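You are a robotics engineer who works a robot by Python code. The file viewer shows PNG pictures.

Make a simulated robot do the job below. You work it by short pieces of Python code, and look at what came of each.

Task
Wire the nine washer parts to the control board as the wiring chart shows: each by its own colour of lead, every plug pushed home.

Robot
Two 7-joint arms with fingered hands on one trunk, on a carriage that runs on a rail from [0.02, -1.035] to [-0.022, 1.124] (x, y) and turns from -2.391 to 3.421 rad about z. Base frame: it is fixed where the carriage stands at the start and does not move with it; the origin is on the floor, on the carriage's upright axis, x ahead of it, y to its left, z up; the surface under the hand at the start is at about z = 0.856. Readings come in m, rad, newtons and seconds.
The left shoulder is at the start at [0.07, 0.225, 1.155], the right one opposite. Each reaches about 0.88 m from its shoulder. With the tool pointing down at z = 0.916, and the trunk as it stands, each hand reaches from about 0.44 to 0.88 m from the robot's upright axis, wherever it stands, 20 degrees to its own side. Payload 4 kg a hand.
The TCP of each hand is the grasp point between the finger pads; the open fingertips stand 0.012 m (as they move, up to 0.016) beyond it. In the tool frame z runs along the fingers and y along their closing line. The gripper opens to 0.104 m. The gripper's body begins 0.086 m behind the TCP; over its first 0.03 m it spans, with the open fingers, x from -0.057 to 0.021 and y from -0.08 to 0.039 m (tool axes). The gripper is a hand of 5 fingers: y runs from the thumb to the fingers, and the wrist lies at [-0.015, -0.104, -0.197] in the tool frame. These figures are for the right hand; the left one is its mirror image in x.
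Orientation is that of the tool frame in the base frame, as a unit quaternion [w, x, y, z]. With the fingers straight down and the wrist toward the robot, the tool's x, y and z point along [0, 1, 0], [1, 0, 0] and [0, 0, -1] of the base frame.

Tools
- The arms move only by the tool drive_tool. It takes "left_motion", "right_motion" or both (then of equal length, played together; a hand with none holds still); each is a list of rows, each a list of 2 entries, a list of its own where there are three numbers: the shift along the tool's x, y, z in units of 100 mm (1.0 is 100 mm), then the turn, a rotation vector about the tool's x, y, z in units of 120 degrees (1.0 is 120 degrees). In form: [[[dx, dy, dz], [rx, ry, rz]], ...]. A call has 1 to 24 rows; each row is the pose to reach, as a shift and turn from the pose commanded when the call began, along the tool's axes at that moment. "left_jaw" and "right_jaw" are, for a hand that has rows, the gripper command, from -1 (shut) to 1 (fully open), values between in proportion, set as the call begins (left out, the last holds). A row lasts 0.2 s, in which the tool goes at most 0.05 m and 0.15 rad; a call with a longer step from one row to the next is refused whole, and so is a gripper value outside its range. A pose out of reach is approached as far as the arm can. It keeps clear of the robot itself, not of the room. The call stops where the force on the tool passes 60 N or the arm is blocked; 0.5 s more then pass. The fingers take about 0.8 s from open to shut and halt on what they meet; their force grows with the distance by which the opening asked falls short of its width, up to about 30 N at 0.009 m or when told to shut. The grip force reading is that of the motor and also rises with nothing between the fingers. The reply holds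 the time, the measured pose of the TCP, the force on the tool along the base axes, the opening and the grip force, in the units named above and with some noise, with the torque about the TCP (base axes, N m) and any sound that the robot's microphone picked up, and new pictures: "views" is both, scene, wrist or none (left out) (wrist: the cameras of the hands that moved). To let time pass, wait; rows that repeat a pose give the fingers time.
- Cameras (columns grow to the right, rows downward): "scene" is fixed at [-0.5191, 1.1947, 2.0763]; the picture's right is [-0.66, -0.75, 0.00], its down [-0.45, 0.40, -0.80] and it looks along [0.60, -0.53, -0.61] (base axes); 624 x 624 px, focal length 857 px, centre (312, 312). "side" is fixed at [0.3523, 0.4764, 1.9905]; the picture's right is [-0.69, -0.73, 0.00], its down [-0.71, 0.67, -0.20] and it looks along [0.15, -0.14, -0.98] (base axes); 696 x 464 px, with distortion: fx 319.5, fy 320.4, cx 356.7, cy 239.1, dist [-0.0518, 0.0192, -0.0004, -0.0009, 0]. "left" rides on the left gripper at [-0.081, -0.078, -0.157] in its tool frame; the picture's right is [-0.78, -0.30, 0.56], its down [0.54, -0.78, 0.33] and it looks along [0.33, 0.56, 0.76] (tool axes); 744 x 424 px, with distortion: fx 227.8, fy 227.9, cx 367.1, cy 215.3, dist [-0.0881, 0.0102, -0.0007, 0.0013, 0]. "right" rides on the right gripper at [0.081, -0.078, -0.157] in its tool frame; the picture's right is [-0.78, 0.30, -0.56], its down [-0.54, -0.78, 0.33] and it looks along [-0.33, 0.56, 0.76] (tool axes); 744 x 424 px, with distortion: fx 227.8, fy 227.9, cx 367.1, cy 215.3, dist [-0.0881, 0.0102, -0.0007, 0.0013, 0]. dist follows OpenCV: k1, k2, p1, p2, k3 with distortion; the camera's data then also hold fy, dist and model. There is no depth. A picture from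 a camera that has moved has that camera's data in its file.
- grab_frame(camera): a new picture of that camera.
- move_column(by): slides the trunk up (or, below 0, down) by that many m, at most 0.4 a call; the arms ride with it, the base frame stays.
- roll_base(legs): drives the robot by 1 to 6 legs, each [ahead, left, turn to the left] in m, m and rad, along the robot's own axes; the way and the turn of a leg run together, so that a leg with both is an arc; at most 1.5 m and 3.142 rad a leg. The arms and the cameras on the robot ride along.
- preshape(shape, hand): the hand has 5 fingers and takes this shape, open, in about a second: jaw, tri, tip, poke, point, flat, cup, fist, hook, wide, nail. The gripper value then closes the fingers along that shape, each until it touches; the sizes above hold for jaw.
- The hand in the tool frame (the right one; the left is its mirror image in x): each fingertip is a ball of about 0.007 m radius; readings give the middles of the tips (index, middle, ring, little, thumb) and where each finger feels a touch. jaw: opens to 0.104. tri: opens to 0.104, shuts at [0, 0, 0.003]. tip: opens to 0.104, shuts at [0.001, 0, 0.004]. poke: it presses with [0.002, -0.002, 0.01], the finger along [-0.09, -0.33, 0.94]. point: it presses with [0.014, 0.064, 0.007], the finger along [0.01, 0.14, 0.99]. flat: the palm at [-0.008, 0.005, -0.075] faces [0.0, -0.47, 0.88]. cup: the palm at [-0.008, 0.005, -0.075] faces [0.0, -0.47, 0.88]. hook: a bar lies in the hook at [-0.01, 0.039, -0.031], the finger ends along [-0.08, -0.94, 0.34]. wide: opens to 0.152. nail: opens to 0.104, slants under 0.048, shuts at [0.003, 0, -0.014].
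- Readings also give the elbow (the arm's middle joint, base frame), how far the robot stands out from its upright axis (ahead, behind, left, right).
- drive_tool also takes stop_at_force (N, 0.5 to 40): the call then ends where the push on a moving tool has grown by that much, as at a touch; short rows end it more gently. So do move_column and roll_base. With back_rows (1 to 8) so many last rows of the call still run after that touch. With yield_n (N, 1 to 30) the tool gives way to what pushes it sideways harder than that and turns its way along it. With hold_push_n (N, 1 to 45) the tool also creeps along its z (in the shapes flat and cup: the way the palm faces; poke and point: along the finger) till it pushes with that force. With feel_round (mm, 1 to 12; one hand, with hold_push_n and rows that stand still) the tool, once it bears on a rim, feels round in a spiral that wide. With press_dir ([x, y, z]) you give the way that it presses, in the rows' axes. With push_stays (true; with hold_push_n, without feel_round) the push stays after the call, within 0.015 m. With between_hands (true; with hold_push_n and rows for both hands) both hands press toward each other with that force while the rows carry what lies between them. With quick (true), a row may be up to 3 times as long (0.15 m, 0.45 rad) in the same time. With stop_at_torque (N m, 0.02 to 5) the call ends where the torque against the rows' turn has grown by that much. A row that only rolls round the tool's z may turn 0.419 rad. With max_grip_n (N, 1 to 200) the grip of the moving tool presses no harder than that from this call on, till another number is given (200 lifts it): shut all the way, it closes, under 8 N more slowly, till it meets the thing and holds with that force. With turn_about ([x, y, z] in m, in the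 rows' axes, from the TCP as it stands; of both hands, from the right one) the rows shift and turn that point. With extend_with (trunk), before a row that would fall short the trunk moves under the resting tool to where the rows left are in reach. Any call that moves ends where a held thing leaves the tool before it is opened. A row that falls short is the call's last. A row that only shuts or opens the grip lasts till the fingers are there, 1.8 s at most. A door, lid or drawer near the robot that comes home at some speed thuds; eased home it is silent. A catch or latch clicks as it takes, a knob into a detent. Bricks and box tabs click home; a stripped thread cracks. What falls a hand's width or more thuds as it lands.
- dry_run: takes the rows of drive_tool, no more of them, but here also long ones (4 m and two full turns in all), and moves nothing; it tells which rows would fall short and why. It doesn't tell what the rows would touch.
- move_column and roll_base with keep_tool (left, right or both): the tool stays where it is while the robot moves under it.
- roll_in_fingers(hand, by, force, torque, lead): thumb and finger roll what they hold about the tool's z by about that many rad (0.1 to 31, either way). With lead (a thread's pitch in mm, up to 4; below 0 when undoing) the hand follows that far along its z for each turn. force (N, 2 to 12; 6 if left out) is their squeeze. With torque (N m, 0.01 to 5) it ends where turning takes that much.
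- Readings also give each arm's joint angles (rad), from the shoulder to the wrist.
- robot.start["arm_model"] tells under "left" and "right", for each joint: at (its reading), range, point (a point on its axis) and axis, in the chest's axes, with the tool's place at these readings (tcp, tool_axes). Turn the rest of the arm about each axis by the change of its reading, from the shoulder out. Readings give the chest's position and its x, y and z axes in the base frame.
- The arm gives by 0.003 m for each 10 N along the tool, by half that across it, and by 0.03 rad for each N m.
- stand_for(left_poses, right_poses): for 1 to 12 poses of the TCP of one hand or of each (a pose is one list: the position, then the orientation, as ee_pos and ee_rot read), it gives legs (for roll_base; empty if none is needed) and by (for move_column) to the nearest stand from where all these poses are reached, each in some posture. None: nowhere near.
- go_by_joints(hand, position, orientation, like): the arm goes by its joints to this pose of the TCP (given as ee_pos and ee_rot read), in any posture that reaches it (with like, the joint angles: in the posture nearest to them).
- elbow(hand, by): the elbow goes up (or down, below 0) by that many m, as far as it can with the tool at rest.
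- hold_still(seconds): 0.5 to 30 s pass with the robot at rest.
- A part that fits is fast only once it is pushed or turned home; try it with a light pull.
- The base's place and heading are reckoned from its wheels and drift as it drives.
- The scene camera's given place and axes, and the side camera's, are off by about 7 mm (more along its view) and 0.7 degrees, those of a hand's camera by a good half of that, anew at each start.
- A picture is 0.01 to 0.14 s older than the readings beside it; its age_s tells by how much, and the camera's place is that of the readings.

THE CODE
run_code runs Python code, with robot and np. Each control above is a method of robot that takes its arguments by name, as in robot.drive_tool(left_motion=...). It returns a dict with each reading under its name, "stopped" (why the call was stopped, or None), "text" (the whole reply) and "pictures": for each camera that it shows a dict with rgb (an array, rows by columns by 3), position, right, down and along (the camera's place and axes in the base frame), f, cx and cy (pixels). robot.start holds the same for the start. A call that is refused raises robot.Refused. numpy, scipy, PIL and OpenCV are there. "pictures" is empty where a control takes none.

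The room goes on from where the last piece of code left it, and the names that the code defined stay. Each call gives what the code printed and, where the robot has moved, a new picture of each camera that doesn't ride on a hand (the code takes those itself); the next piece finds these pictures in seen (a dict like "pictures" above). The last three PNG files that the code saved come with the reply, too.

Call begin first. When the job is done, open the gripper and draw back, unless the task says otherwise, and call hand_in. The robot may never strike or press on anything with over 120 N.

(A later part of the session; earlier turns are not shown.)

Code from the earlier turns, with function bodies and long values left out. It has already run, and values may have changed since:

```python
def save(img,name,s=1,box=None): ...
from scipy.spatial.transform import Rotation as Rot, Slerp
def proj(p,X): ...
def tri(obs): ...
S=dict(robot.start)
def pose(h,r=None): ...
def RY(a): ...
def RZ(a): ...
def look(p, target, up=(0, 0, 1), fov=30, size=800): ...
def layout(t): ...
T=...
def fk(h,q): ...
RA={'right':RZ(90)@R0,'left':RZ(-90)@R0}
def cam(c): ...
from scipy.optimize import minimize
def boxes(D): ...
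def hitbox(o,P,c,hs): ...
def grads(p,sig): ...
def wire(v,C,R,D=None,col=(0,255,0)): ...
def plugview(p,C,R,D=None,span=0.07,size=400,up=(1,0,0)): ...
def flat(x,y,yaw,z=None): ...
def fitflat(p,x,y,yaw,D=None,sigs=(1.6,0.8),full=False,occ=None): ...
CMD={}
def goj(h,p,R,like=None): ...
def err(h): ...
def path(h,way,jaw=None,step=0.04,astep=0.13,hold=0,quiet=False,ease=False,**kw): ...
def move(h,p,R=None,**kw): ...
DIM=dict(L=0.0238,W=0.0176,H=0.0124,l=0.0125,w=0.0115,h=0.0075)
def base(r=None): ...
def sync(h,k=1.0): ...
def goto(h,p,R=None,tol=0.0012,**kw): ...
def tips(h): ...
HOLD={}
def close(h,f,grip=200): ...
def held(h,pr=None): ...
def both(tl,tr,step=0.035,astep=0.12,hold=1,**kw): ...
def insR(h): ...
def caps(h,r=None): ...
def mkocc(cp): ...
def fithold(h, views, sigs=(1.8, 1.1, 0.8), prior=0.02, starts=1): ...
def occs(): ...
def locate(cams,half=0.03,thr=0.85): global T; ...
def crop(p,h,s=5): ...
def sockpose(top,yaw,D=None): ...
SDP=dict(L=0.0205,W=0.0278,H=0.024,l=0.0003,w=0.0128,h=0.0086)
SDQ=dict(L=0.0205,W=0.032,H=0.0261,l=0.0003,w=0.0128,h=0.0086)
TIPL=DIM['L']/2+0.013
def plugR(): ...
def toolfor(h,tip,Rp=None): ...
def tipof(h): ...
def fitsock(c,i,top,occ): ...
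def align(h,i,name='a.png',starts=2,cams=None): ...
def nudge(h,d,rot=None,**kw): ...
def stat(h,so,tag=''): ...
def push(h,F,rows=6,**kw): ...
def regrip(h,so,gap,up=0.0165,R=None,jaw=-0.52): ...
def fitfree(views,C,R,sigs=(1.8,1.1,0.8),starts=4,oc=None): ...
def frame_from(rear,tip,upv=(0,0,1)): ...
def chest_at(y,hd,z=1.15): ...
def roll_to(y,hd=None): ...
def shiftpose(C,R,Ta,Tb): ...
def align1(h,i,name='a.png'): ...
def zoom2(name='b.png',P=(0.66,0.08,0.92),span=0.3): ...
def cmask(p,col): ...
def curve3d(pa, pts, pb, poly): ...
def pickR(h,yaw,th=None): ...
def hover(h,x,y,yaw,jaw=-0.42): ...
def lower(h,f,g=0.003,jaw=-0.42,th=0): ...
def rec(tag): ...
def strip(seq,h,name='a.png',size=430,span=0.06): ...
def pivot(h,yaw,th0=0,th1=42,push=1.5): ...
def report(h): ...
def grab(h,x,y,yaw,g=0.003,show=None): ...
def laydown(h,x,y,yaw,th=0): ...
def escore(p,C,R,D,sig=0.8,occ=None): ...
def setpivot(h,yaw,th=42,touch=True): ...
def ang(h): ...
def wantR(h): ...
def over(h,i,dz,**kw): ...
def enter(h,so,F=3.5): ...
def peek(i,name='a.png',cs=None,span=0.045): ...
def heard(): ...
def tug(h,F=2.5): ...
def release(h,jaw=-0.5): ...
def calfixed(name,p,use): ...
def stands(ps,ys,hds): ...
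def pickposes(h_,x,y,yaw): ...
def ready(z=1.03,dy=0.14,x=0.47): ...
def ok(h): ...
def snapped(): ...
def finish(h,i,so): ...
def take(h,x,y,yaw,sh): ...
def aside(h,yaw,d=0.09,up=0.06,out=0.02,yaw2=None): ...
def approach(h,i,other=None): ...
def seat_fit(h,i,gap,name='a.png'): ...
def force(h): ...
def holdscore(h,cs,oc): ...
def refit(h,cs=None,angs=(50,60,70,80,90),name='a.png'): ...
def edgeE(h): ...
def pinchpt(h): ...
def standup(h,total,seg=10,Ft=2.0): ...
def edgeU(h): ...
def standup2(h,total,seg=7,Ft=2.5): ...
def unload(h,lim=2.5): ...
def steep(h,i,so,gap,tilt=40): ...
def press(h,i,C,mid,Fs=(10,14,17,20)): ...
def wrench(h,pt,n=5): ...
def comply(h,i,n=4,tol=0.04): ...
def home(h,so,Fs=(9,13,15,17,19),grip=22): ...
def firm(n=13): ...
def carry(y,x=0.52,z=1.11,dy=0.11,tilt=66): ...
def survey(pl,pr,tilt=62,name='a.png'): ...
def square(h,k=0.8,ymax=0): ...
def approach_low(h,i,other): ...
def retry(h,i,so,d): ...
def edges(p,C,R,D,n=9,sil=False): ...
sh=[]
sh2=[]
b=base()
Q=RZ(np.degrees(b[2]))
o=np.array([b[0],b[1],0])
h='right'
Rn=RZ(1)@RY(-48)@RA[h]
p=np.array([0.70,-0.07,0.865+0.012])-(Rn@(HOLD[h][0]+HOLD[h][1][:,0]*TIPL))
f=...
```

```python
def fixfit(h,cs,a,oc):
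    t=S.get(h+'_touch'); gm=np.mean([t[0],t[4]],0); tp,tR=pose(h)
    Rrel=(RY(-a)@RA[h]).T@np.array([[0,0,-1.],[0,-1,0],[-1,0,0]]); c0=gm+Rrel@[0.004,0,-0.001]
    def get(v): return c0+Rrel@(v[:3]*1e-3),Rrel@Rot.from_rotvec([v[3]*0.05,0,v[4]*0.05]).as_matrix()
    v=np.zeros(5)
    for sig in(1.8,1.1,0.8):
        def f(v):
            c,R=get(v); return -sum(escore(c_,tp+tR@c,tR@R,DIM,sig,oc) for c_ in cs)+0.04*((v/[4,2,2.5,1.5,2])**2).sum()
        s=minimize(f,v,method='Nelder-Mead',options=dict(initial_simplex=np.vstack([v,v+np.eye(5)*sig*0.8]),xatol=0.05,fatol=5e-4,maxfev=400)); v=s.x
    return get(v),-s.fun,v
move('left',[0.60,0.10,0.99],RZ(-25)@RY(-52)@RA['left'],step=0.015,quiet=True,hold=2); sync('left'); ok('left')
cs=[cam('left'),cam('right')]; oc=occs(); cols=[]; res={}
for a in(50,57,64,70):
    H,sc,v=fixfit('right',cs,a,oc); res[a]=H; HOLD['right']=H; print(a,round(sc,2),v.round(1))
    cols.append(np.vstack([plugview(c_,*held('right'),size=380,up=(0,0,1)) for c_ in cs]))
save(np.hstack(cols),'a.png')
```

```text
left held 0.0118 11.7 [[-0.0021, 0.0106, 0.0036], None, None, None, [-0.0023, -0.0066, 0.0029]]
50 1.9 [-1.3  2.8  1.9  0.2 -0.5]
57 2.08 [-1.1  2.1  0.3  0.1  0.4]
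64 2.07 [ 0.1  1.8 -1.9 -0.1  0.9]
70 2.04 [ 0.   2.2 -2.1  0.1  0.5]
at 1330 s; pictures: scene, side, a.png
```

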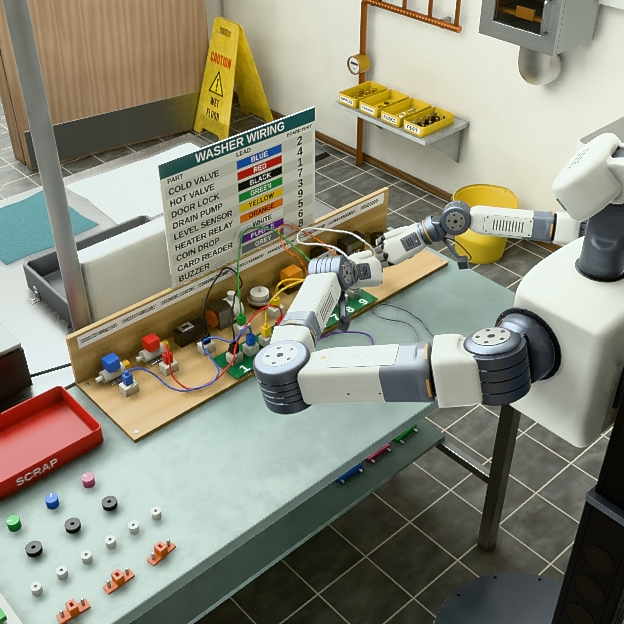

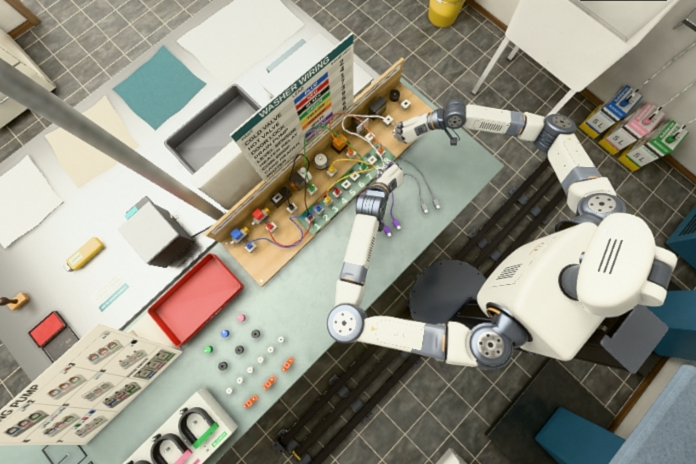

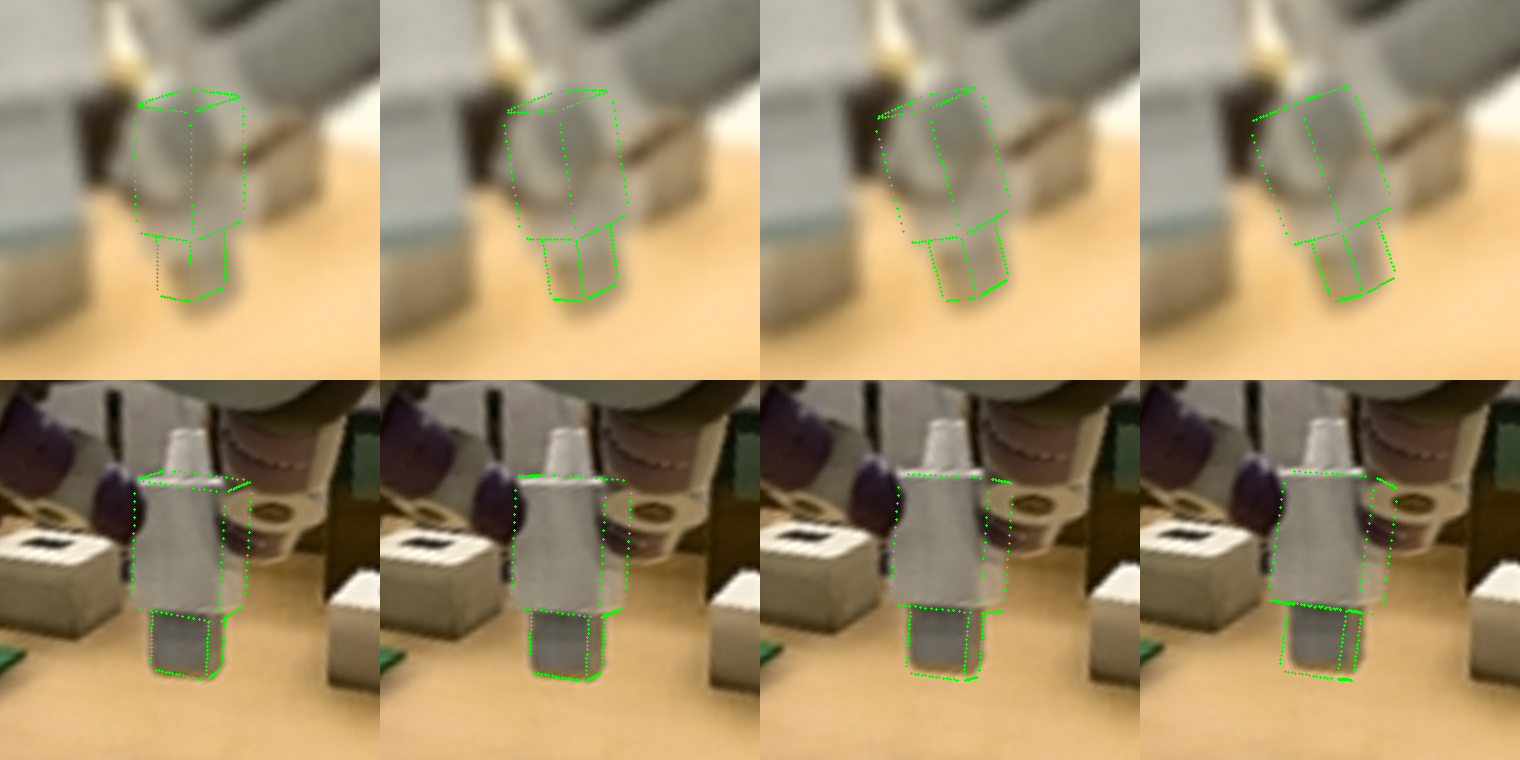

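```python
HOLD['right']=res[57]; h='right'; top=layout(T)[15]
Rp=RZ(np.degrees(T[3]))@RY(7)@RZ(-np.degrees(T[3]))@plugR()
p,R=toolfor(h,top+[0,0,0.012],Rp)
both(([0.595,0.125,1.0],RZ(-18)@RY(-54)@RA['left']),(p+[-0.03,-0.05,0.005],R),step=0.012,astep=0.06,stop_at_force=6)
path(h,[(p+[0,-0.045,0],R),(p+[0,-0.02,0],R)],step=0.008,stop_at_force=4,hold=1,quiet=True); print(S['stopped'],force(h))
def both_views(P,span=0.12,name='a.png',size=700):
    cs=[cam('left'),cam('right')]; P=np.array(P)
    save(np.hstack([look(c_,P,(0,0,1),np.degrees(2*np.arctan(span/np.linalg.norm(P-c_['position']))),size)['rgb'] for c_ in cs]),name)
both_views((0.72,0.015,0.925),0.075); zoom2('b.png',(0.73,0.03,0.96),0.35); ok('right'); ok('left')
```

```text
left t 1333.0 pos [0.5935, 0.122, 0.9999] F [-0.4, 0.2, -0.2] M [0.03, 0.01, -0.02] w 0.0118 ff 12.5 stop None
right t 1333.0 pos [0.7337, -0.0468, 0.933] F [-0.8, -0.6, -1.0] M [-0.01, -0.02, -0.01] w 0.0103 ff 11.6 stop None
   > left_touch: [[-0.002, 0.0115, 0.0042], -, -, -, [-0.0017, -0.0066, 0.0036]]
   > right_touch: [[0.0008, 0.0103, 0.0043], -, -, -, [0.0023, -0.0082, 0.0035]]
None [ 0.4 -0.4 -0.9]
right held 0.0101 12.1 [[0.0011, 0.011, 0.0038], None, None, None, [0.0009, -0.0072, 0.0034]]
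left held 0.0117 12.2 [[-0.0022, 0.0103, 0.0045], None, None, None, [-0.0021, -0.008, 0.0033]]
at 1336 s; pictures: scene, side, a.png, b.png
```

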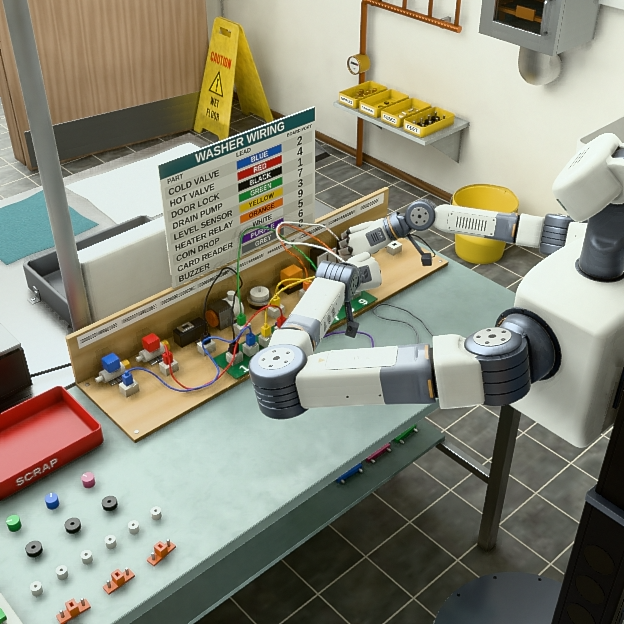

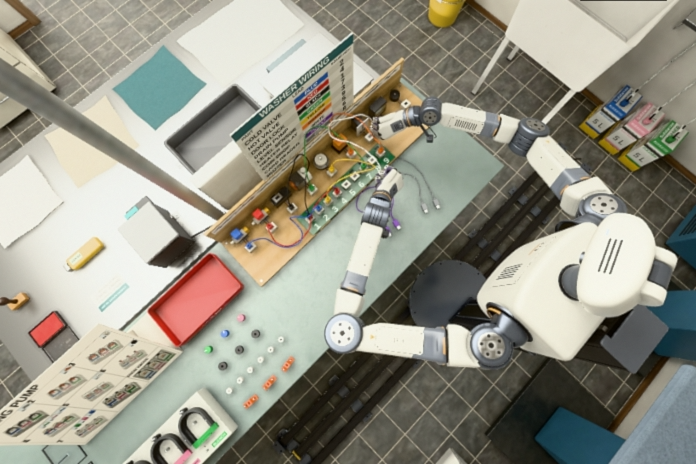

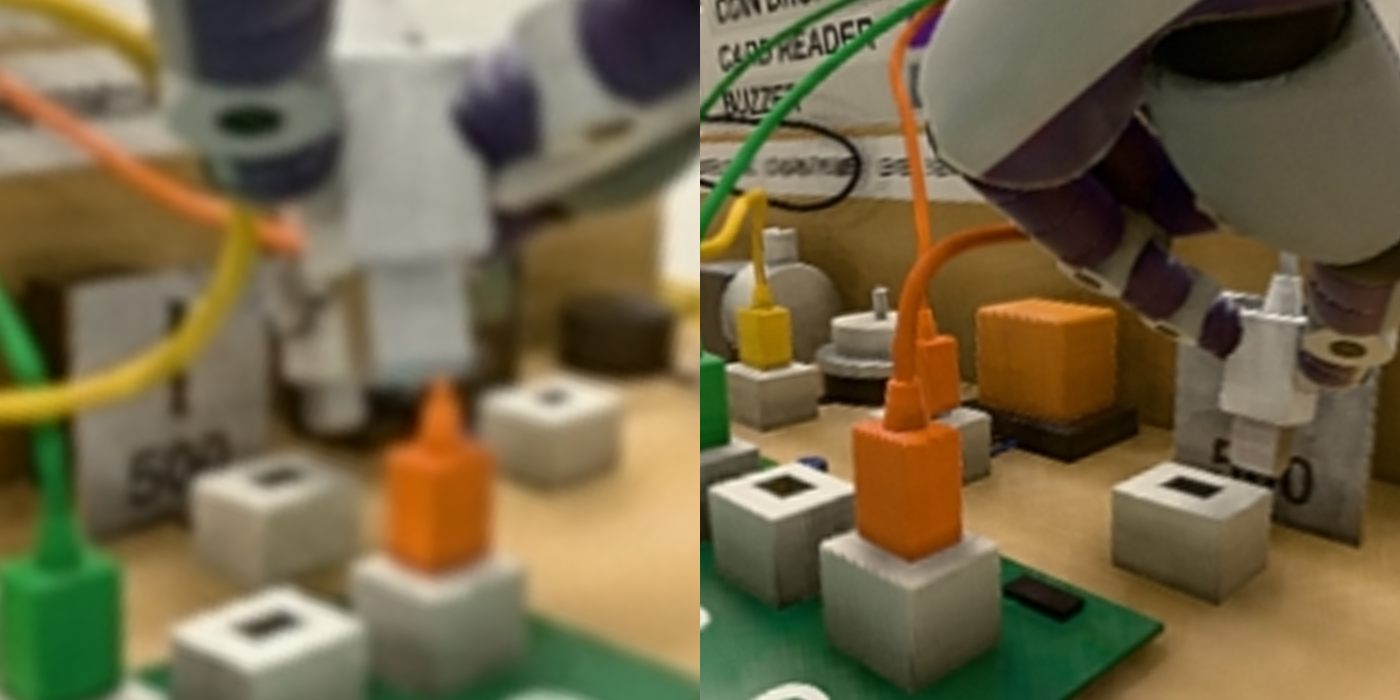

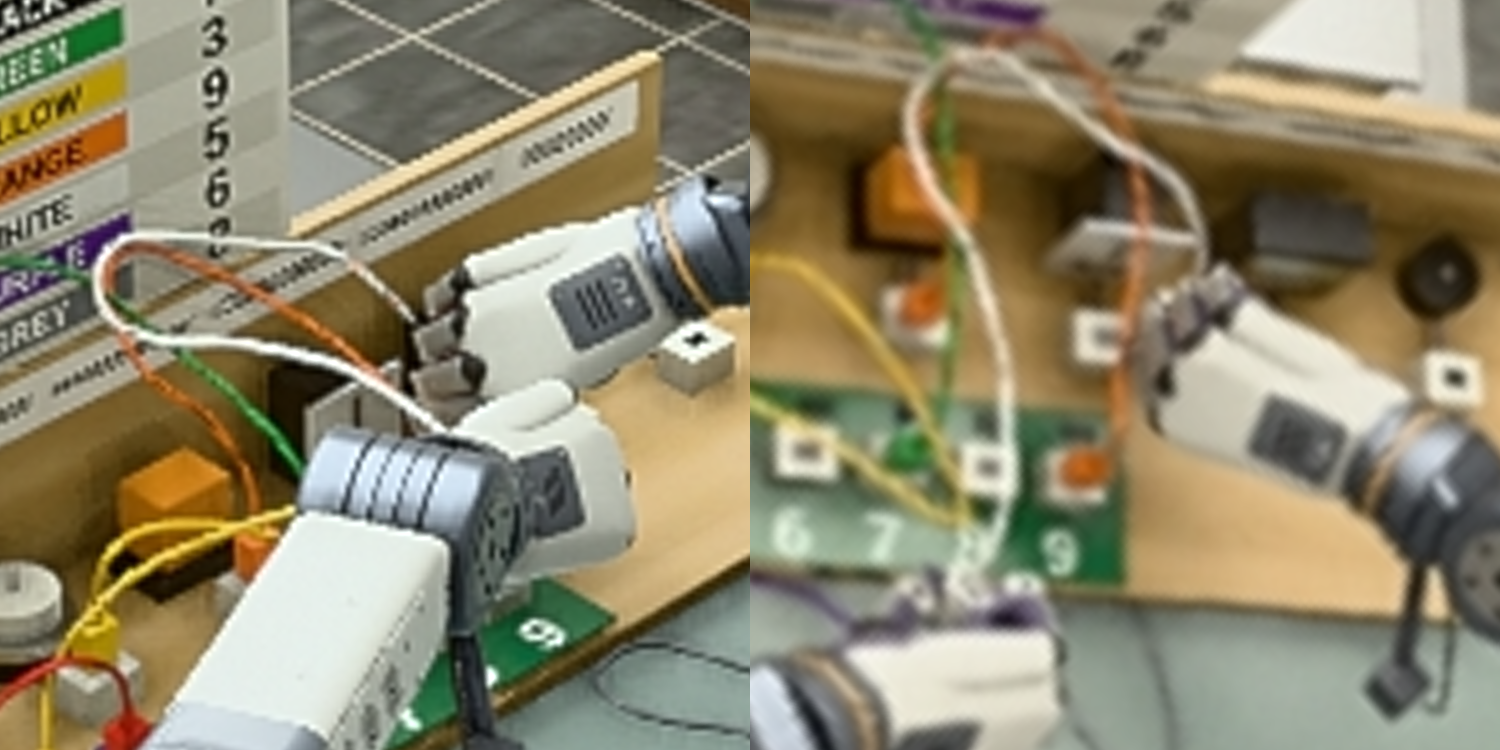

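```python
move('left',[0.60,0.135,1.035],RZ(-12)@RY(-54)@RA['left'],step=0.012,quiet=True,hold=1); sync('left')
goto(h,p,R,step=0.005,stop_at_force=4); print(force(h)); goto(h,p-[0,0,0.005],R,step=0.005,stop_at_force=4); print(force(h)); ok(h)
def align_fix(h,i,a,name='a.png'):
    cs=[cam('left'),cam('right')]; oc=occs(); top=layout(T)[i]; D=SDP if i<9 else SDQ; cs2=[]
    for c_ in cs:
        t,v=fitsock(c_,i,top,oc); print('socket seen off by',v.round(1),end='; '); cs2.append((c_,t))
    H,sc,v=fixfit(h,cs,a,oc); HOLD[h]=H; print(sc,v.round(1))
    so,e=tri([(c_,proj(c_,t)[0]) for c_,t in cs2]); C,R_=held(h)
    print('socket-layout',((so-top)*1000).round(1),np.round(e,1),'tip-socket',((tipof(h)-so)*1000).round(1),'rot',np.degrees(Rot.from_matrix(R_@plugR().T).as_rotvec()).round(1))
    ims=[]
    for c_,t in cs2:
        v=look(c_,top+[0,0,0.012],(0,0,1),np.degrees(2*np.arctan(0.045/np.linalg.norm(top-c_['position']))),640)
        v['rgb']=wire(v,C,R_); ims.append(wire(v,*sockpose(t,T[3],D),D,(255,0,255)))
    save(np.hstack(ims),name); return so
so=align_fix(h,15,57); both_views((0.72,0.015,0.925),0.075,'b.png')
```

```text
[-0.9  0.6  0. ]
[-0.2  0.4  0.5]
right held 0.0106 11.7 [[0.0022, 0.0097, 0.0043], None, None, None, [-0.0007, -0.0078, 0.0027]]
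socket seen off by [ 1.  -1.3]; socket seen off by [ 0.4 -0.3]; 2.519221482952227 [ 4.2  3.1 -0.3  0.3 -0.1]
socket-layout [-0.7 -0.6 -0.6] [0.4 0.8] tip-socket [0.1 0.4 4.2] rot [ 1.4  6.9 -0.7]
at 1343 s; pictures: scene, side, a.png, b.png
```

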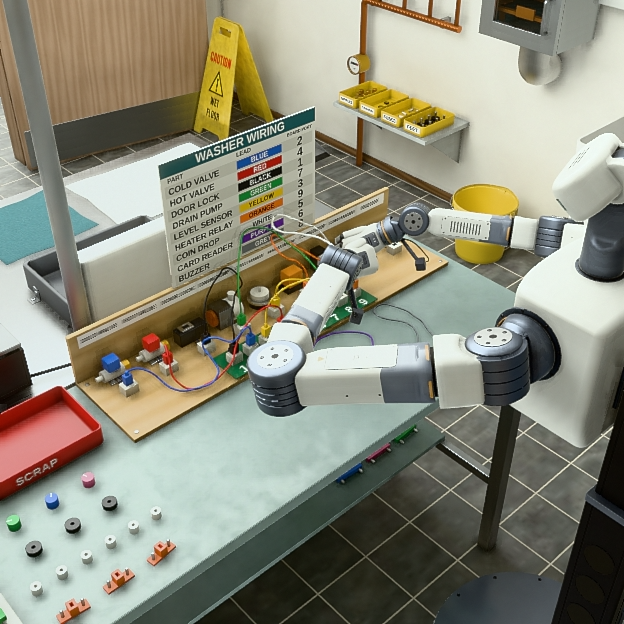

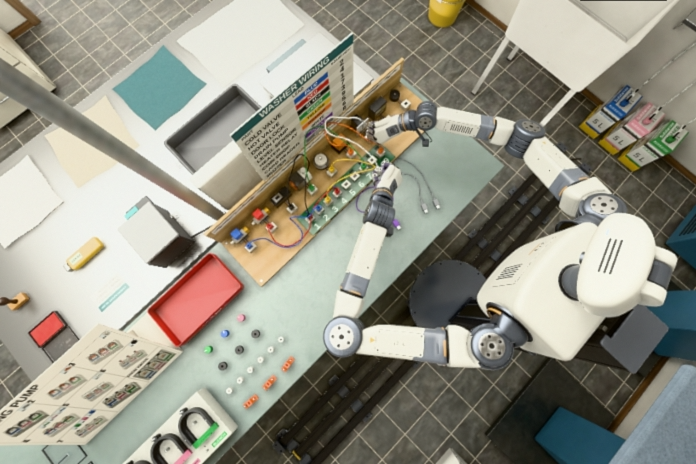

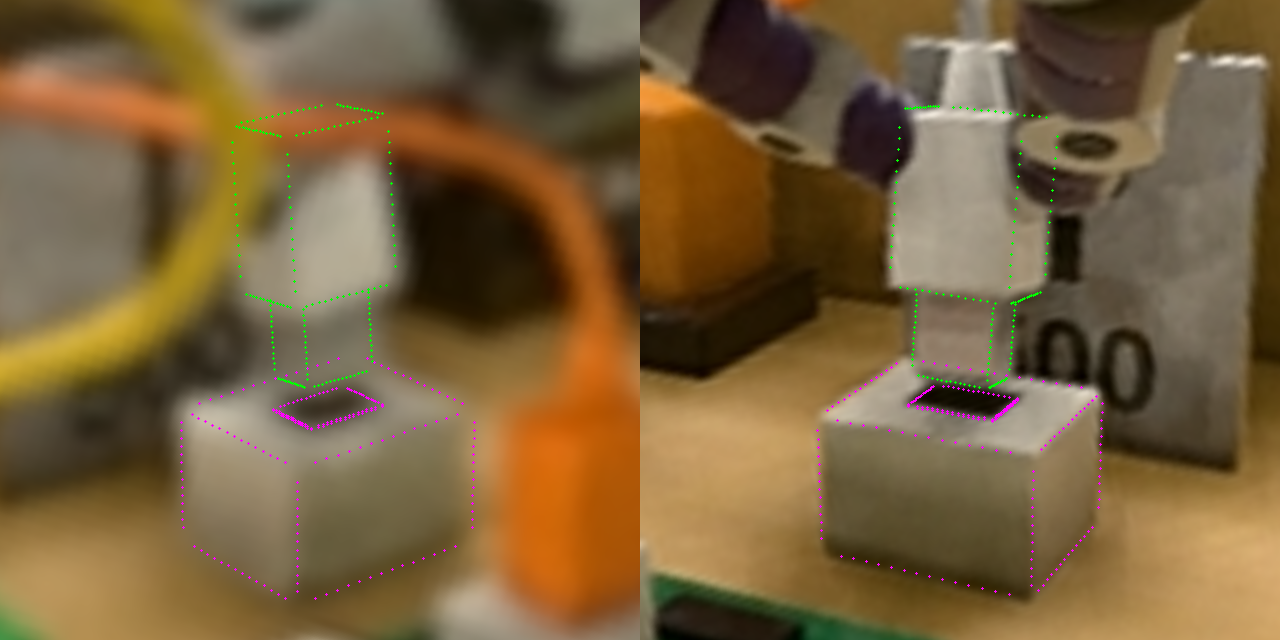

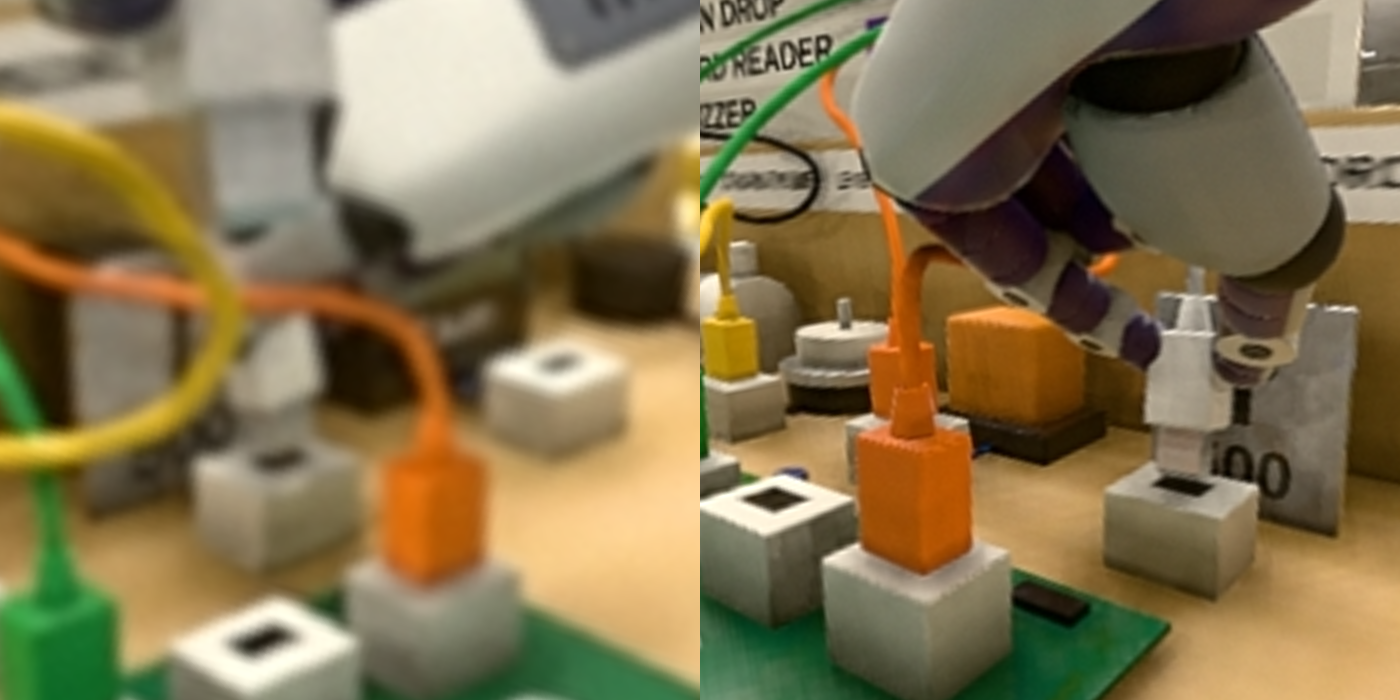

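```python
def finish(h,i,so,back=0.0):
    d=enter(h,so); print('in by',round(d*1000,1)); r=False
    if d>0.0015:
        if back: nudge(h,[-back,0,-0.002],step=0.001,stop_at_force=3); stat(h,so,'upright')
        push(h,7,rows=6); stat(h,so,7); d=(so-tipof(h))[2]
        if d<0.0055:
            for rot in([0,0,-4],[0,0,8]):
                CMD[h]=pose(h); nudge(h,[0,0,0],rot=rot,astep=0.04,hold=1); push(h,7,rows=5); stat(h,so,rot); d=(so-tipof(h))[2]
                if d>0.0055: break
    if d>0.0055:
        r=home(h,so); print('home',r)
        if r:
            r=tug(h); print('holds',r)
    peek(i); return r
r=finish(h,15,so,back=0.002); print(r); ok('left'); both_views((0.72,0.015,0.925),0.075,'b.png')
```

```text
above tip-socket [1.2 1.1 1.5] F [-0.6, 0.9, 0.0] w 0.0106 ff 11.9 [[0.0024, 0.0096, 0.0046], None, None, None, [0.0003, -0.0077, 0.0029]] [] 
in tip-socket [ 0.6  1.  -1.4] F [-0.9, -0.5, 1.6] w 0.0106 ff 11.7 [[0.0009, 0.01, 0.0038], None, None, None, [0.0006, -0.0072, 0.0031]] [] stopped in row 6 (right hand): the force on the tool changed by as much as was asked; the 
in by 1.4
False
left held 0.0122 11.5 [[-0.0021, 0.0113, 0.0039], None, None, None, [-0.0027, -0.0078, 0.0028]]
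at 1345 s; pictures: scene, side, a.png, b.png
```

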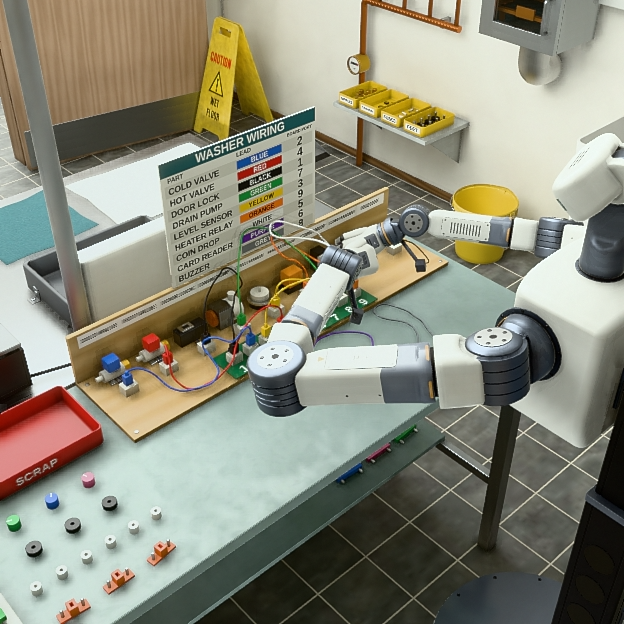

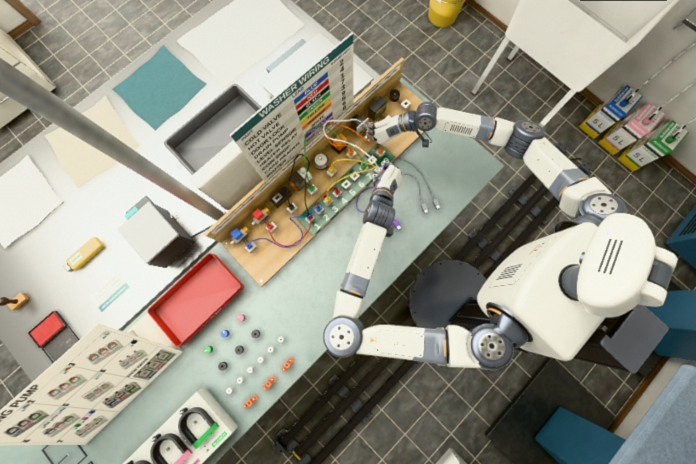

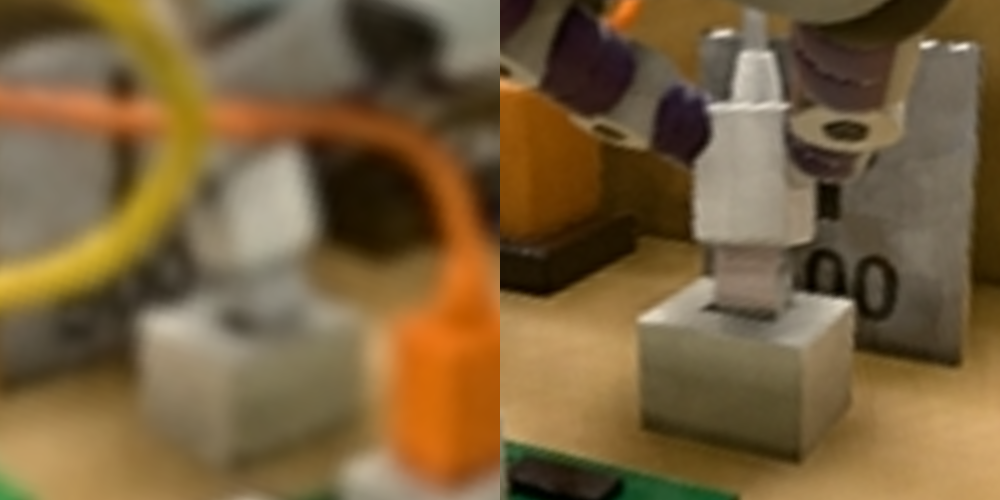

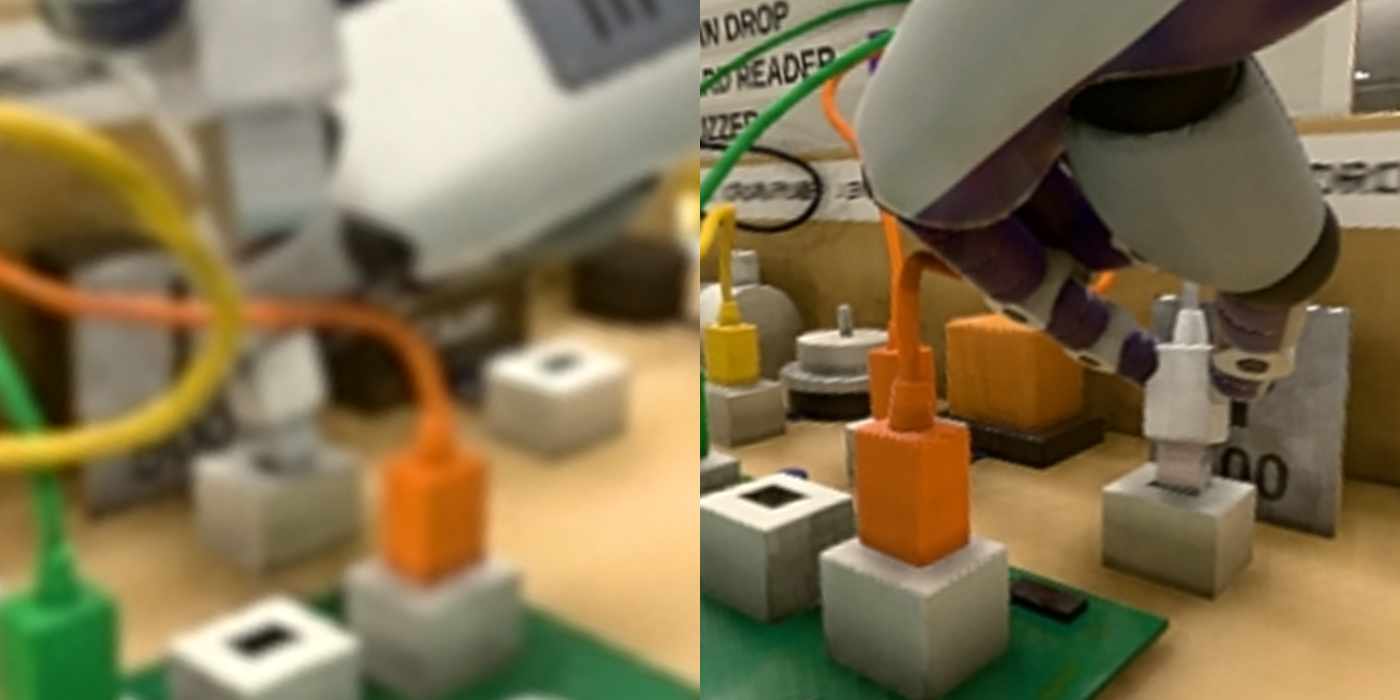

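```python
def retry(h,i,so,d,back=0.0):
    nudge(h,[0,0,0.001],hold=0); nudge(h,[d[0],d[1],0],hold=2); stat(h,so,'slid')
    nudge(h,[-0.0003,0,-0.011],step=0.0015,stop_at_force=3.5); stat(h,so,'in'); dz=(so-tipof(h))[2]; r=False
    if dz>0.002:
        if back: nudge(h,[-back,0,-0.002],step=0.001,stop_at_force=3); stat(h,so,'upright')
        push(h,7,rows=6); stat(h,so,7); dz=(so-tipof(h))[2]
    if dz>0.0055:
        r=home(h,so); print('home',r)
        if r: r=tug(h); print('holds',r)
    peek(i); return r
r=retry(h,15,so,[0.0004,0.002],back=0.0015); print(r); ok('left'); both_views((0.72,0.015,0.925),0.075,'b.png')
```

```text
slid tip-socket [ 0.8  2.9 -0.9] F [0.37, -0.5, -0.05] w 0.0106 ff 12.0 [[0.0006, 0.0098, 0.0046], None, None, None, [0.0007, -0.0082, 0.0024]] [] 
in tip-socket [ 2.3  1.8 -3.5] F [0.3, 0.8, 1.2] w 0.0105 ff 12.5 [[0.0007, 0.0102, 0.0035], None, None, None, [0.0, -0.0076, 0.0037]] [] stopped in row 5 (right hand): the force on the tool changed by as much as was asked; the 
upright tip-socket [ 2.2  1.9 -2.1] F [0.3, 0.7, 3.6] w 0.0105 ff 12.3 [[0.0004, 0.0101, 0.0045], None, None, None, [-0.0012, -0.0078, 0.0024]] [] 
7 tip-socket [-0.7  3.3 -3.4] F [0.5, 0.99, 5.1] w 0.0105 ff 12.2 [[0.0006, 0.0095, 0.0042], None, None, None, [-0.001, -0.0075, 0.0033]] [] 
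False
left held 0.0122 11.9 [[-0.0013, 0.0108, 0.0035], None, None, None, [-0.0017, -0.0071, 0.0029]]
at 1351 s; pictures: scene, side, a.png, b.png
```

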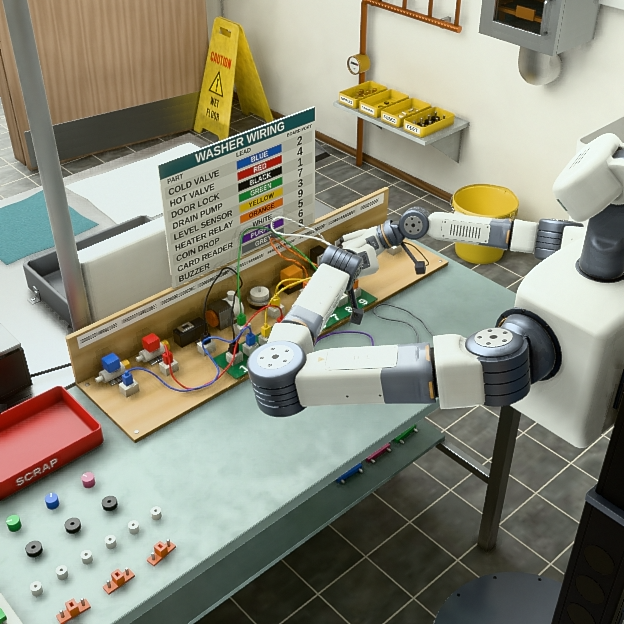

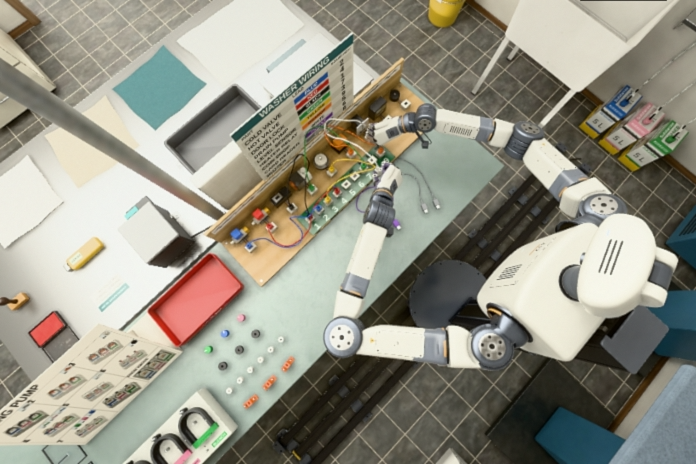

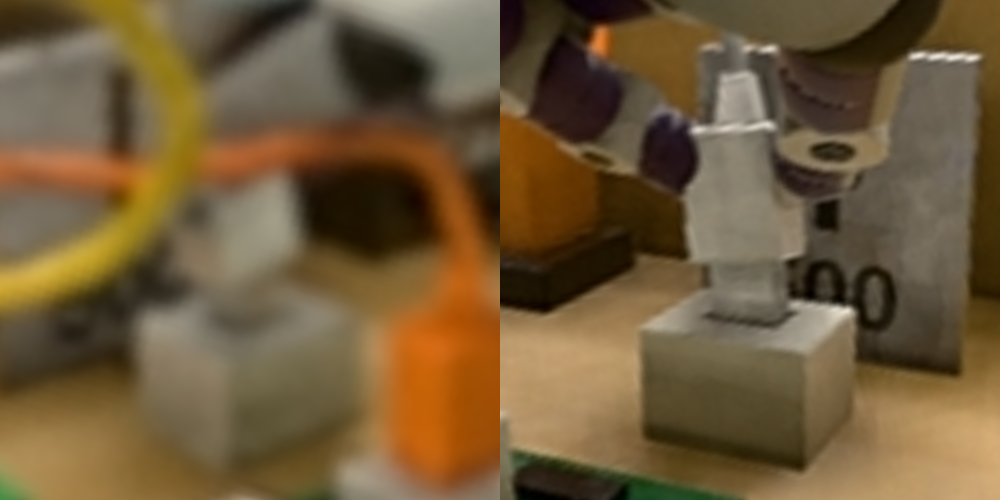

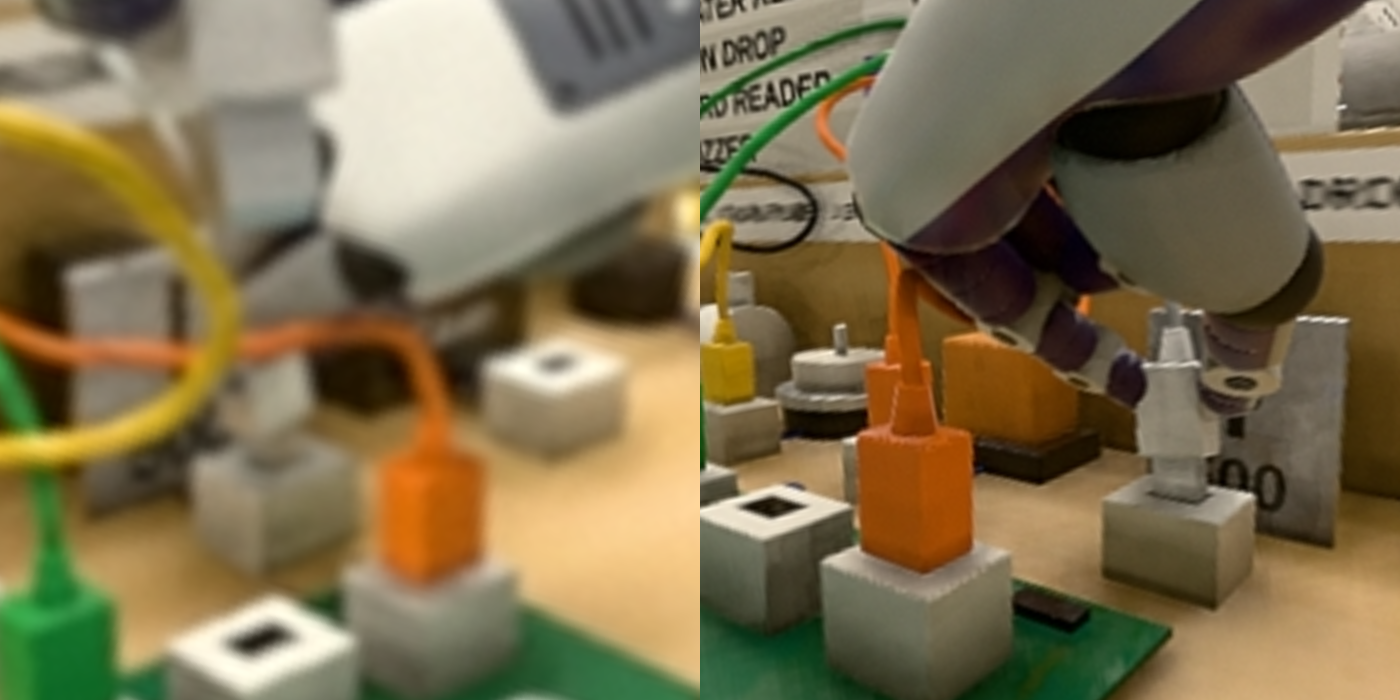

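```python
CMD[h]=pose(h); nudge(h,[-0.004,-0.0012,0.0008],rot=[4,0,0],step=0.002,astep=0.04,hold=2); stat(h,so,'upright')
push(h,6,rows=6); stat(h,so,6); peek(15)
```

```text
upright tip-socket [-4.2  1.4 -4.4] F [1.92, 2.85, 4.63] w 0.0103 ff 11.4 [[0.0009, 0.0114, 0.0042], None, None, None, [-0.0006, -0.0069, 0.0028]] [] 
6 tip-socket [-5.1 -0.1 -6.6] F [1.64, 2.02, 4.23] w 0.0103 ff 11.5 [[0.0018, 0.0107, 0.0043], None, None, None, [-0.0016, -0.0075, 0.0031]] []
at 1354 s; pictures: scene, side, a.png
```

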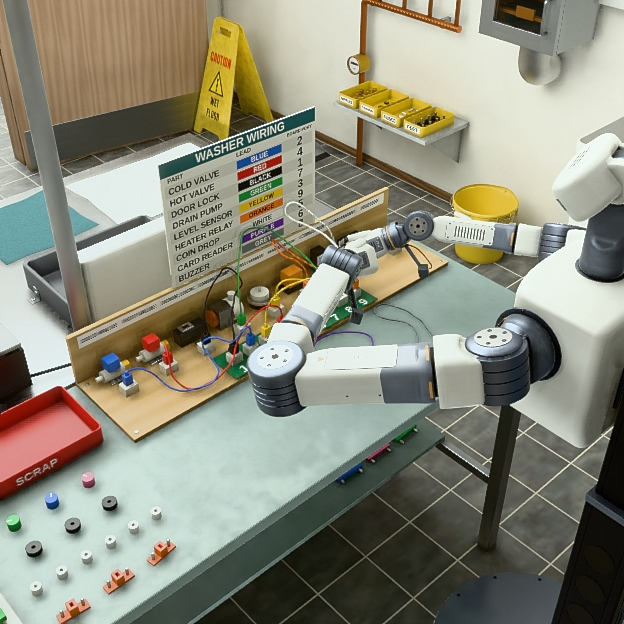

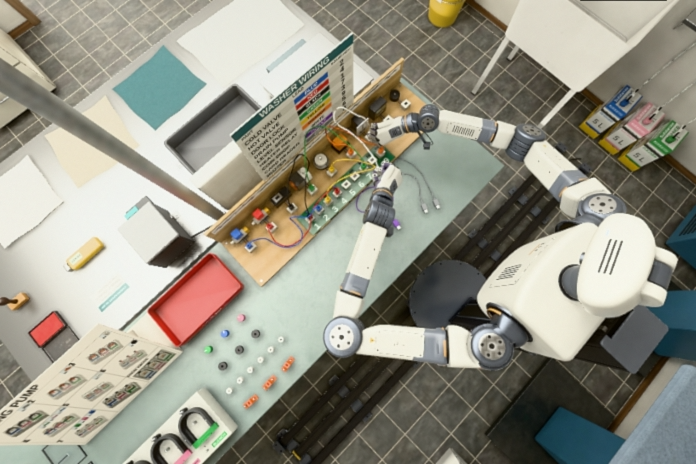

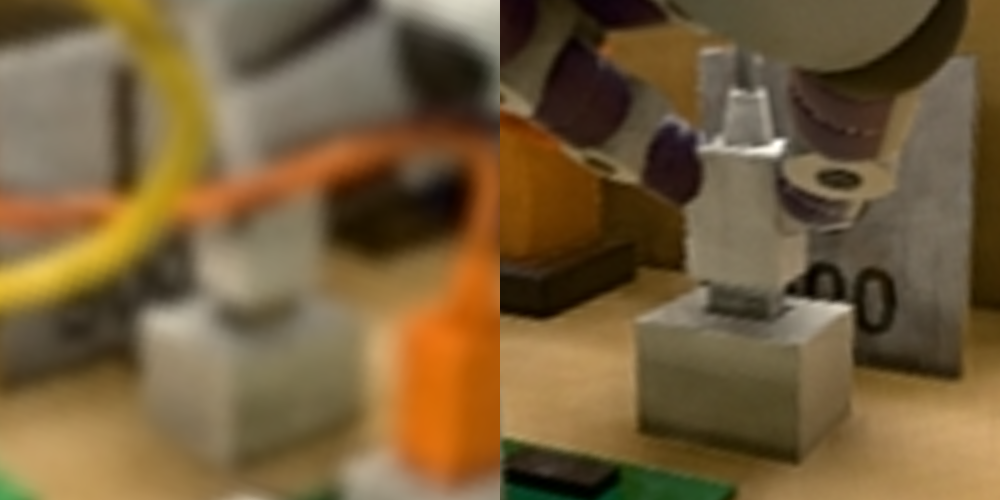

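```python
CMD[h]=pose(h); nudge(h,[0.0008,0.0008,0],hold=1)
r=home(h,so); print('home',r)
if r: r=tug(h); print('holds',r)
peek(15); both_views((0.72,0.015,0.925),0.075,'b.png'); ok('left')
```

```text
9 tip-socket [-3.4  2.7 -8.9] F [0.56, 1.79, 6.02] w 0.009 ff 21.7 [[0.0003, 0.0115, 0.0046], None, None, None, [-0.002, -0.0062, 0.0027]] [] 
13 tip-socket [-3.9  1.4 -9.8] F [0.1, 1.61, 10.25] w 0.0091 ff 21.9 [[0.0009, 0.0109, 0.0045], None, None, None, [-0.0028, -0.0059, 0.0021]] [] 
  F [ 0.2  1.6 12.1] M [ 0.036  0.091 -0.122] twist 0.112 [[0.0017, 0.0113, 0.0044], None, None, None, [-0.0036, -0.0064, 0.0024]]
  F [-1.3  1.7 10.9] M [ 0.063 -0.03  -0.039] twist 0.071 [[0.0008, 0.0115, 0.0033], None, None, None, [-0.0027, -0.0055, 0.0021]]
15 tip-socket [ -3.7   5.9 -13. ] F [-0.78, 0.5, 12.7] w 0.009 ff 21.6 [[0.0004, 0.0108, 0.0035], None, None, None, [-0.0044, -0.0057, 0.0019]] [] 
  F [-1.7  0.2 13.5] M [ 0.107 -0.    -0.093] twist 0.141 [[0.0014, 0.0105, 0.0041], None, None, None, [-0.0052, -0.0048, 0.0016]]
  F [-2.5  0.8 12.4] M [ 0.094 -0.065 -0.009] twist 0.074 [[0.0012, 0.0111, 0.0046], None, None, None, [-0.0052, -0.0049, 0.002]]
17 tip-socket [ -2.8   8.9 -14.8] F [-1.58, 0.06, 14.8] w 0.0089 ff 21.7 [[0.0009, 0.0104, 0.0042], None, None, None, [-0.0073, -0.004, 0.001]] [] 
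  F [-1.5 -0.2 15.8] M [ 0.132 -0.029 -0.05 ] twist 0.131 [[0.0008, 0.0109, 0.004], None, None, None, [-0.0065, -0.0033, 0.0005]]
  F [-1.2 -0.1 14.1] M [ 0.104 -0.027 -0.001] twist 0.079 [[0.0011, 0.0111, 0.0043], None, None, None, [-0.0079, -0.0043, 0.0009]]
19 tip-socket [ -4.7  13.3 -16.9] F [-1.39, -0.24, 15.56] w 0.0083 ff 22.1 [[-0.0003, 0.0119, 0.0058], None, None, None, [-0.0099, -0.0026, 0.0003]] [] 
  F [-1.4 -0.7 17.4] M [0.165 0.069 0.014] twist 0.124 [[-0.0004, 0.0125, 0.0062], None, None, None, [-0.0098, -0.0033, 0.0002]]
  F [-1.9  0.6 16.4] M [0.149 0.017 0.082] twist 0.065 [[-0.0004, 0.0125, 0.007], None, None, None, [-0.0106, -0.0019, -0.0007]]
home False
left held 0.0099 11.8 [[-0.0014, 0.0104, 0.0043], None, None, None, [-0.0019, -0.007, 0.0025]]
at 1376 s; pictures: scene, side, a.png, b.png
```

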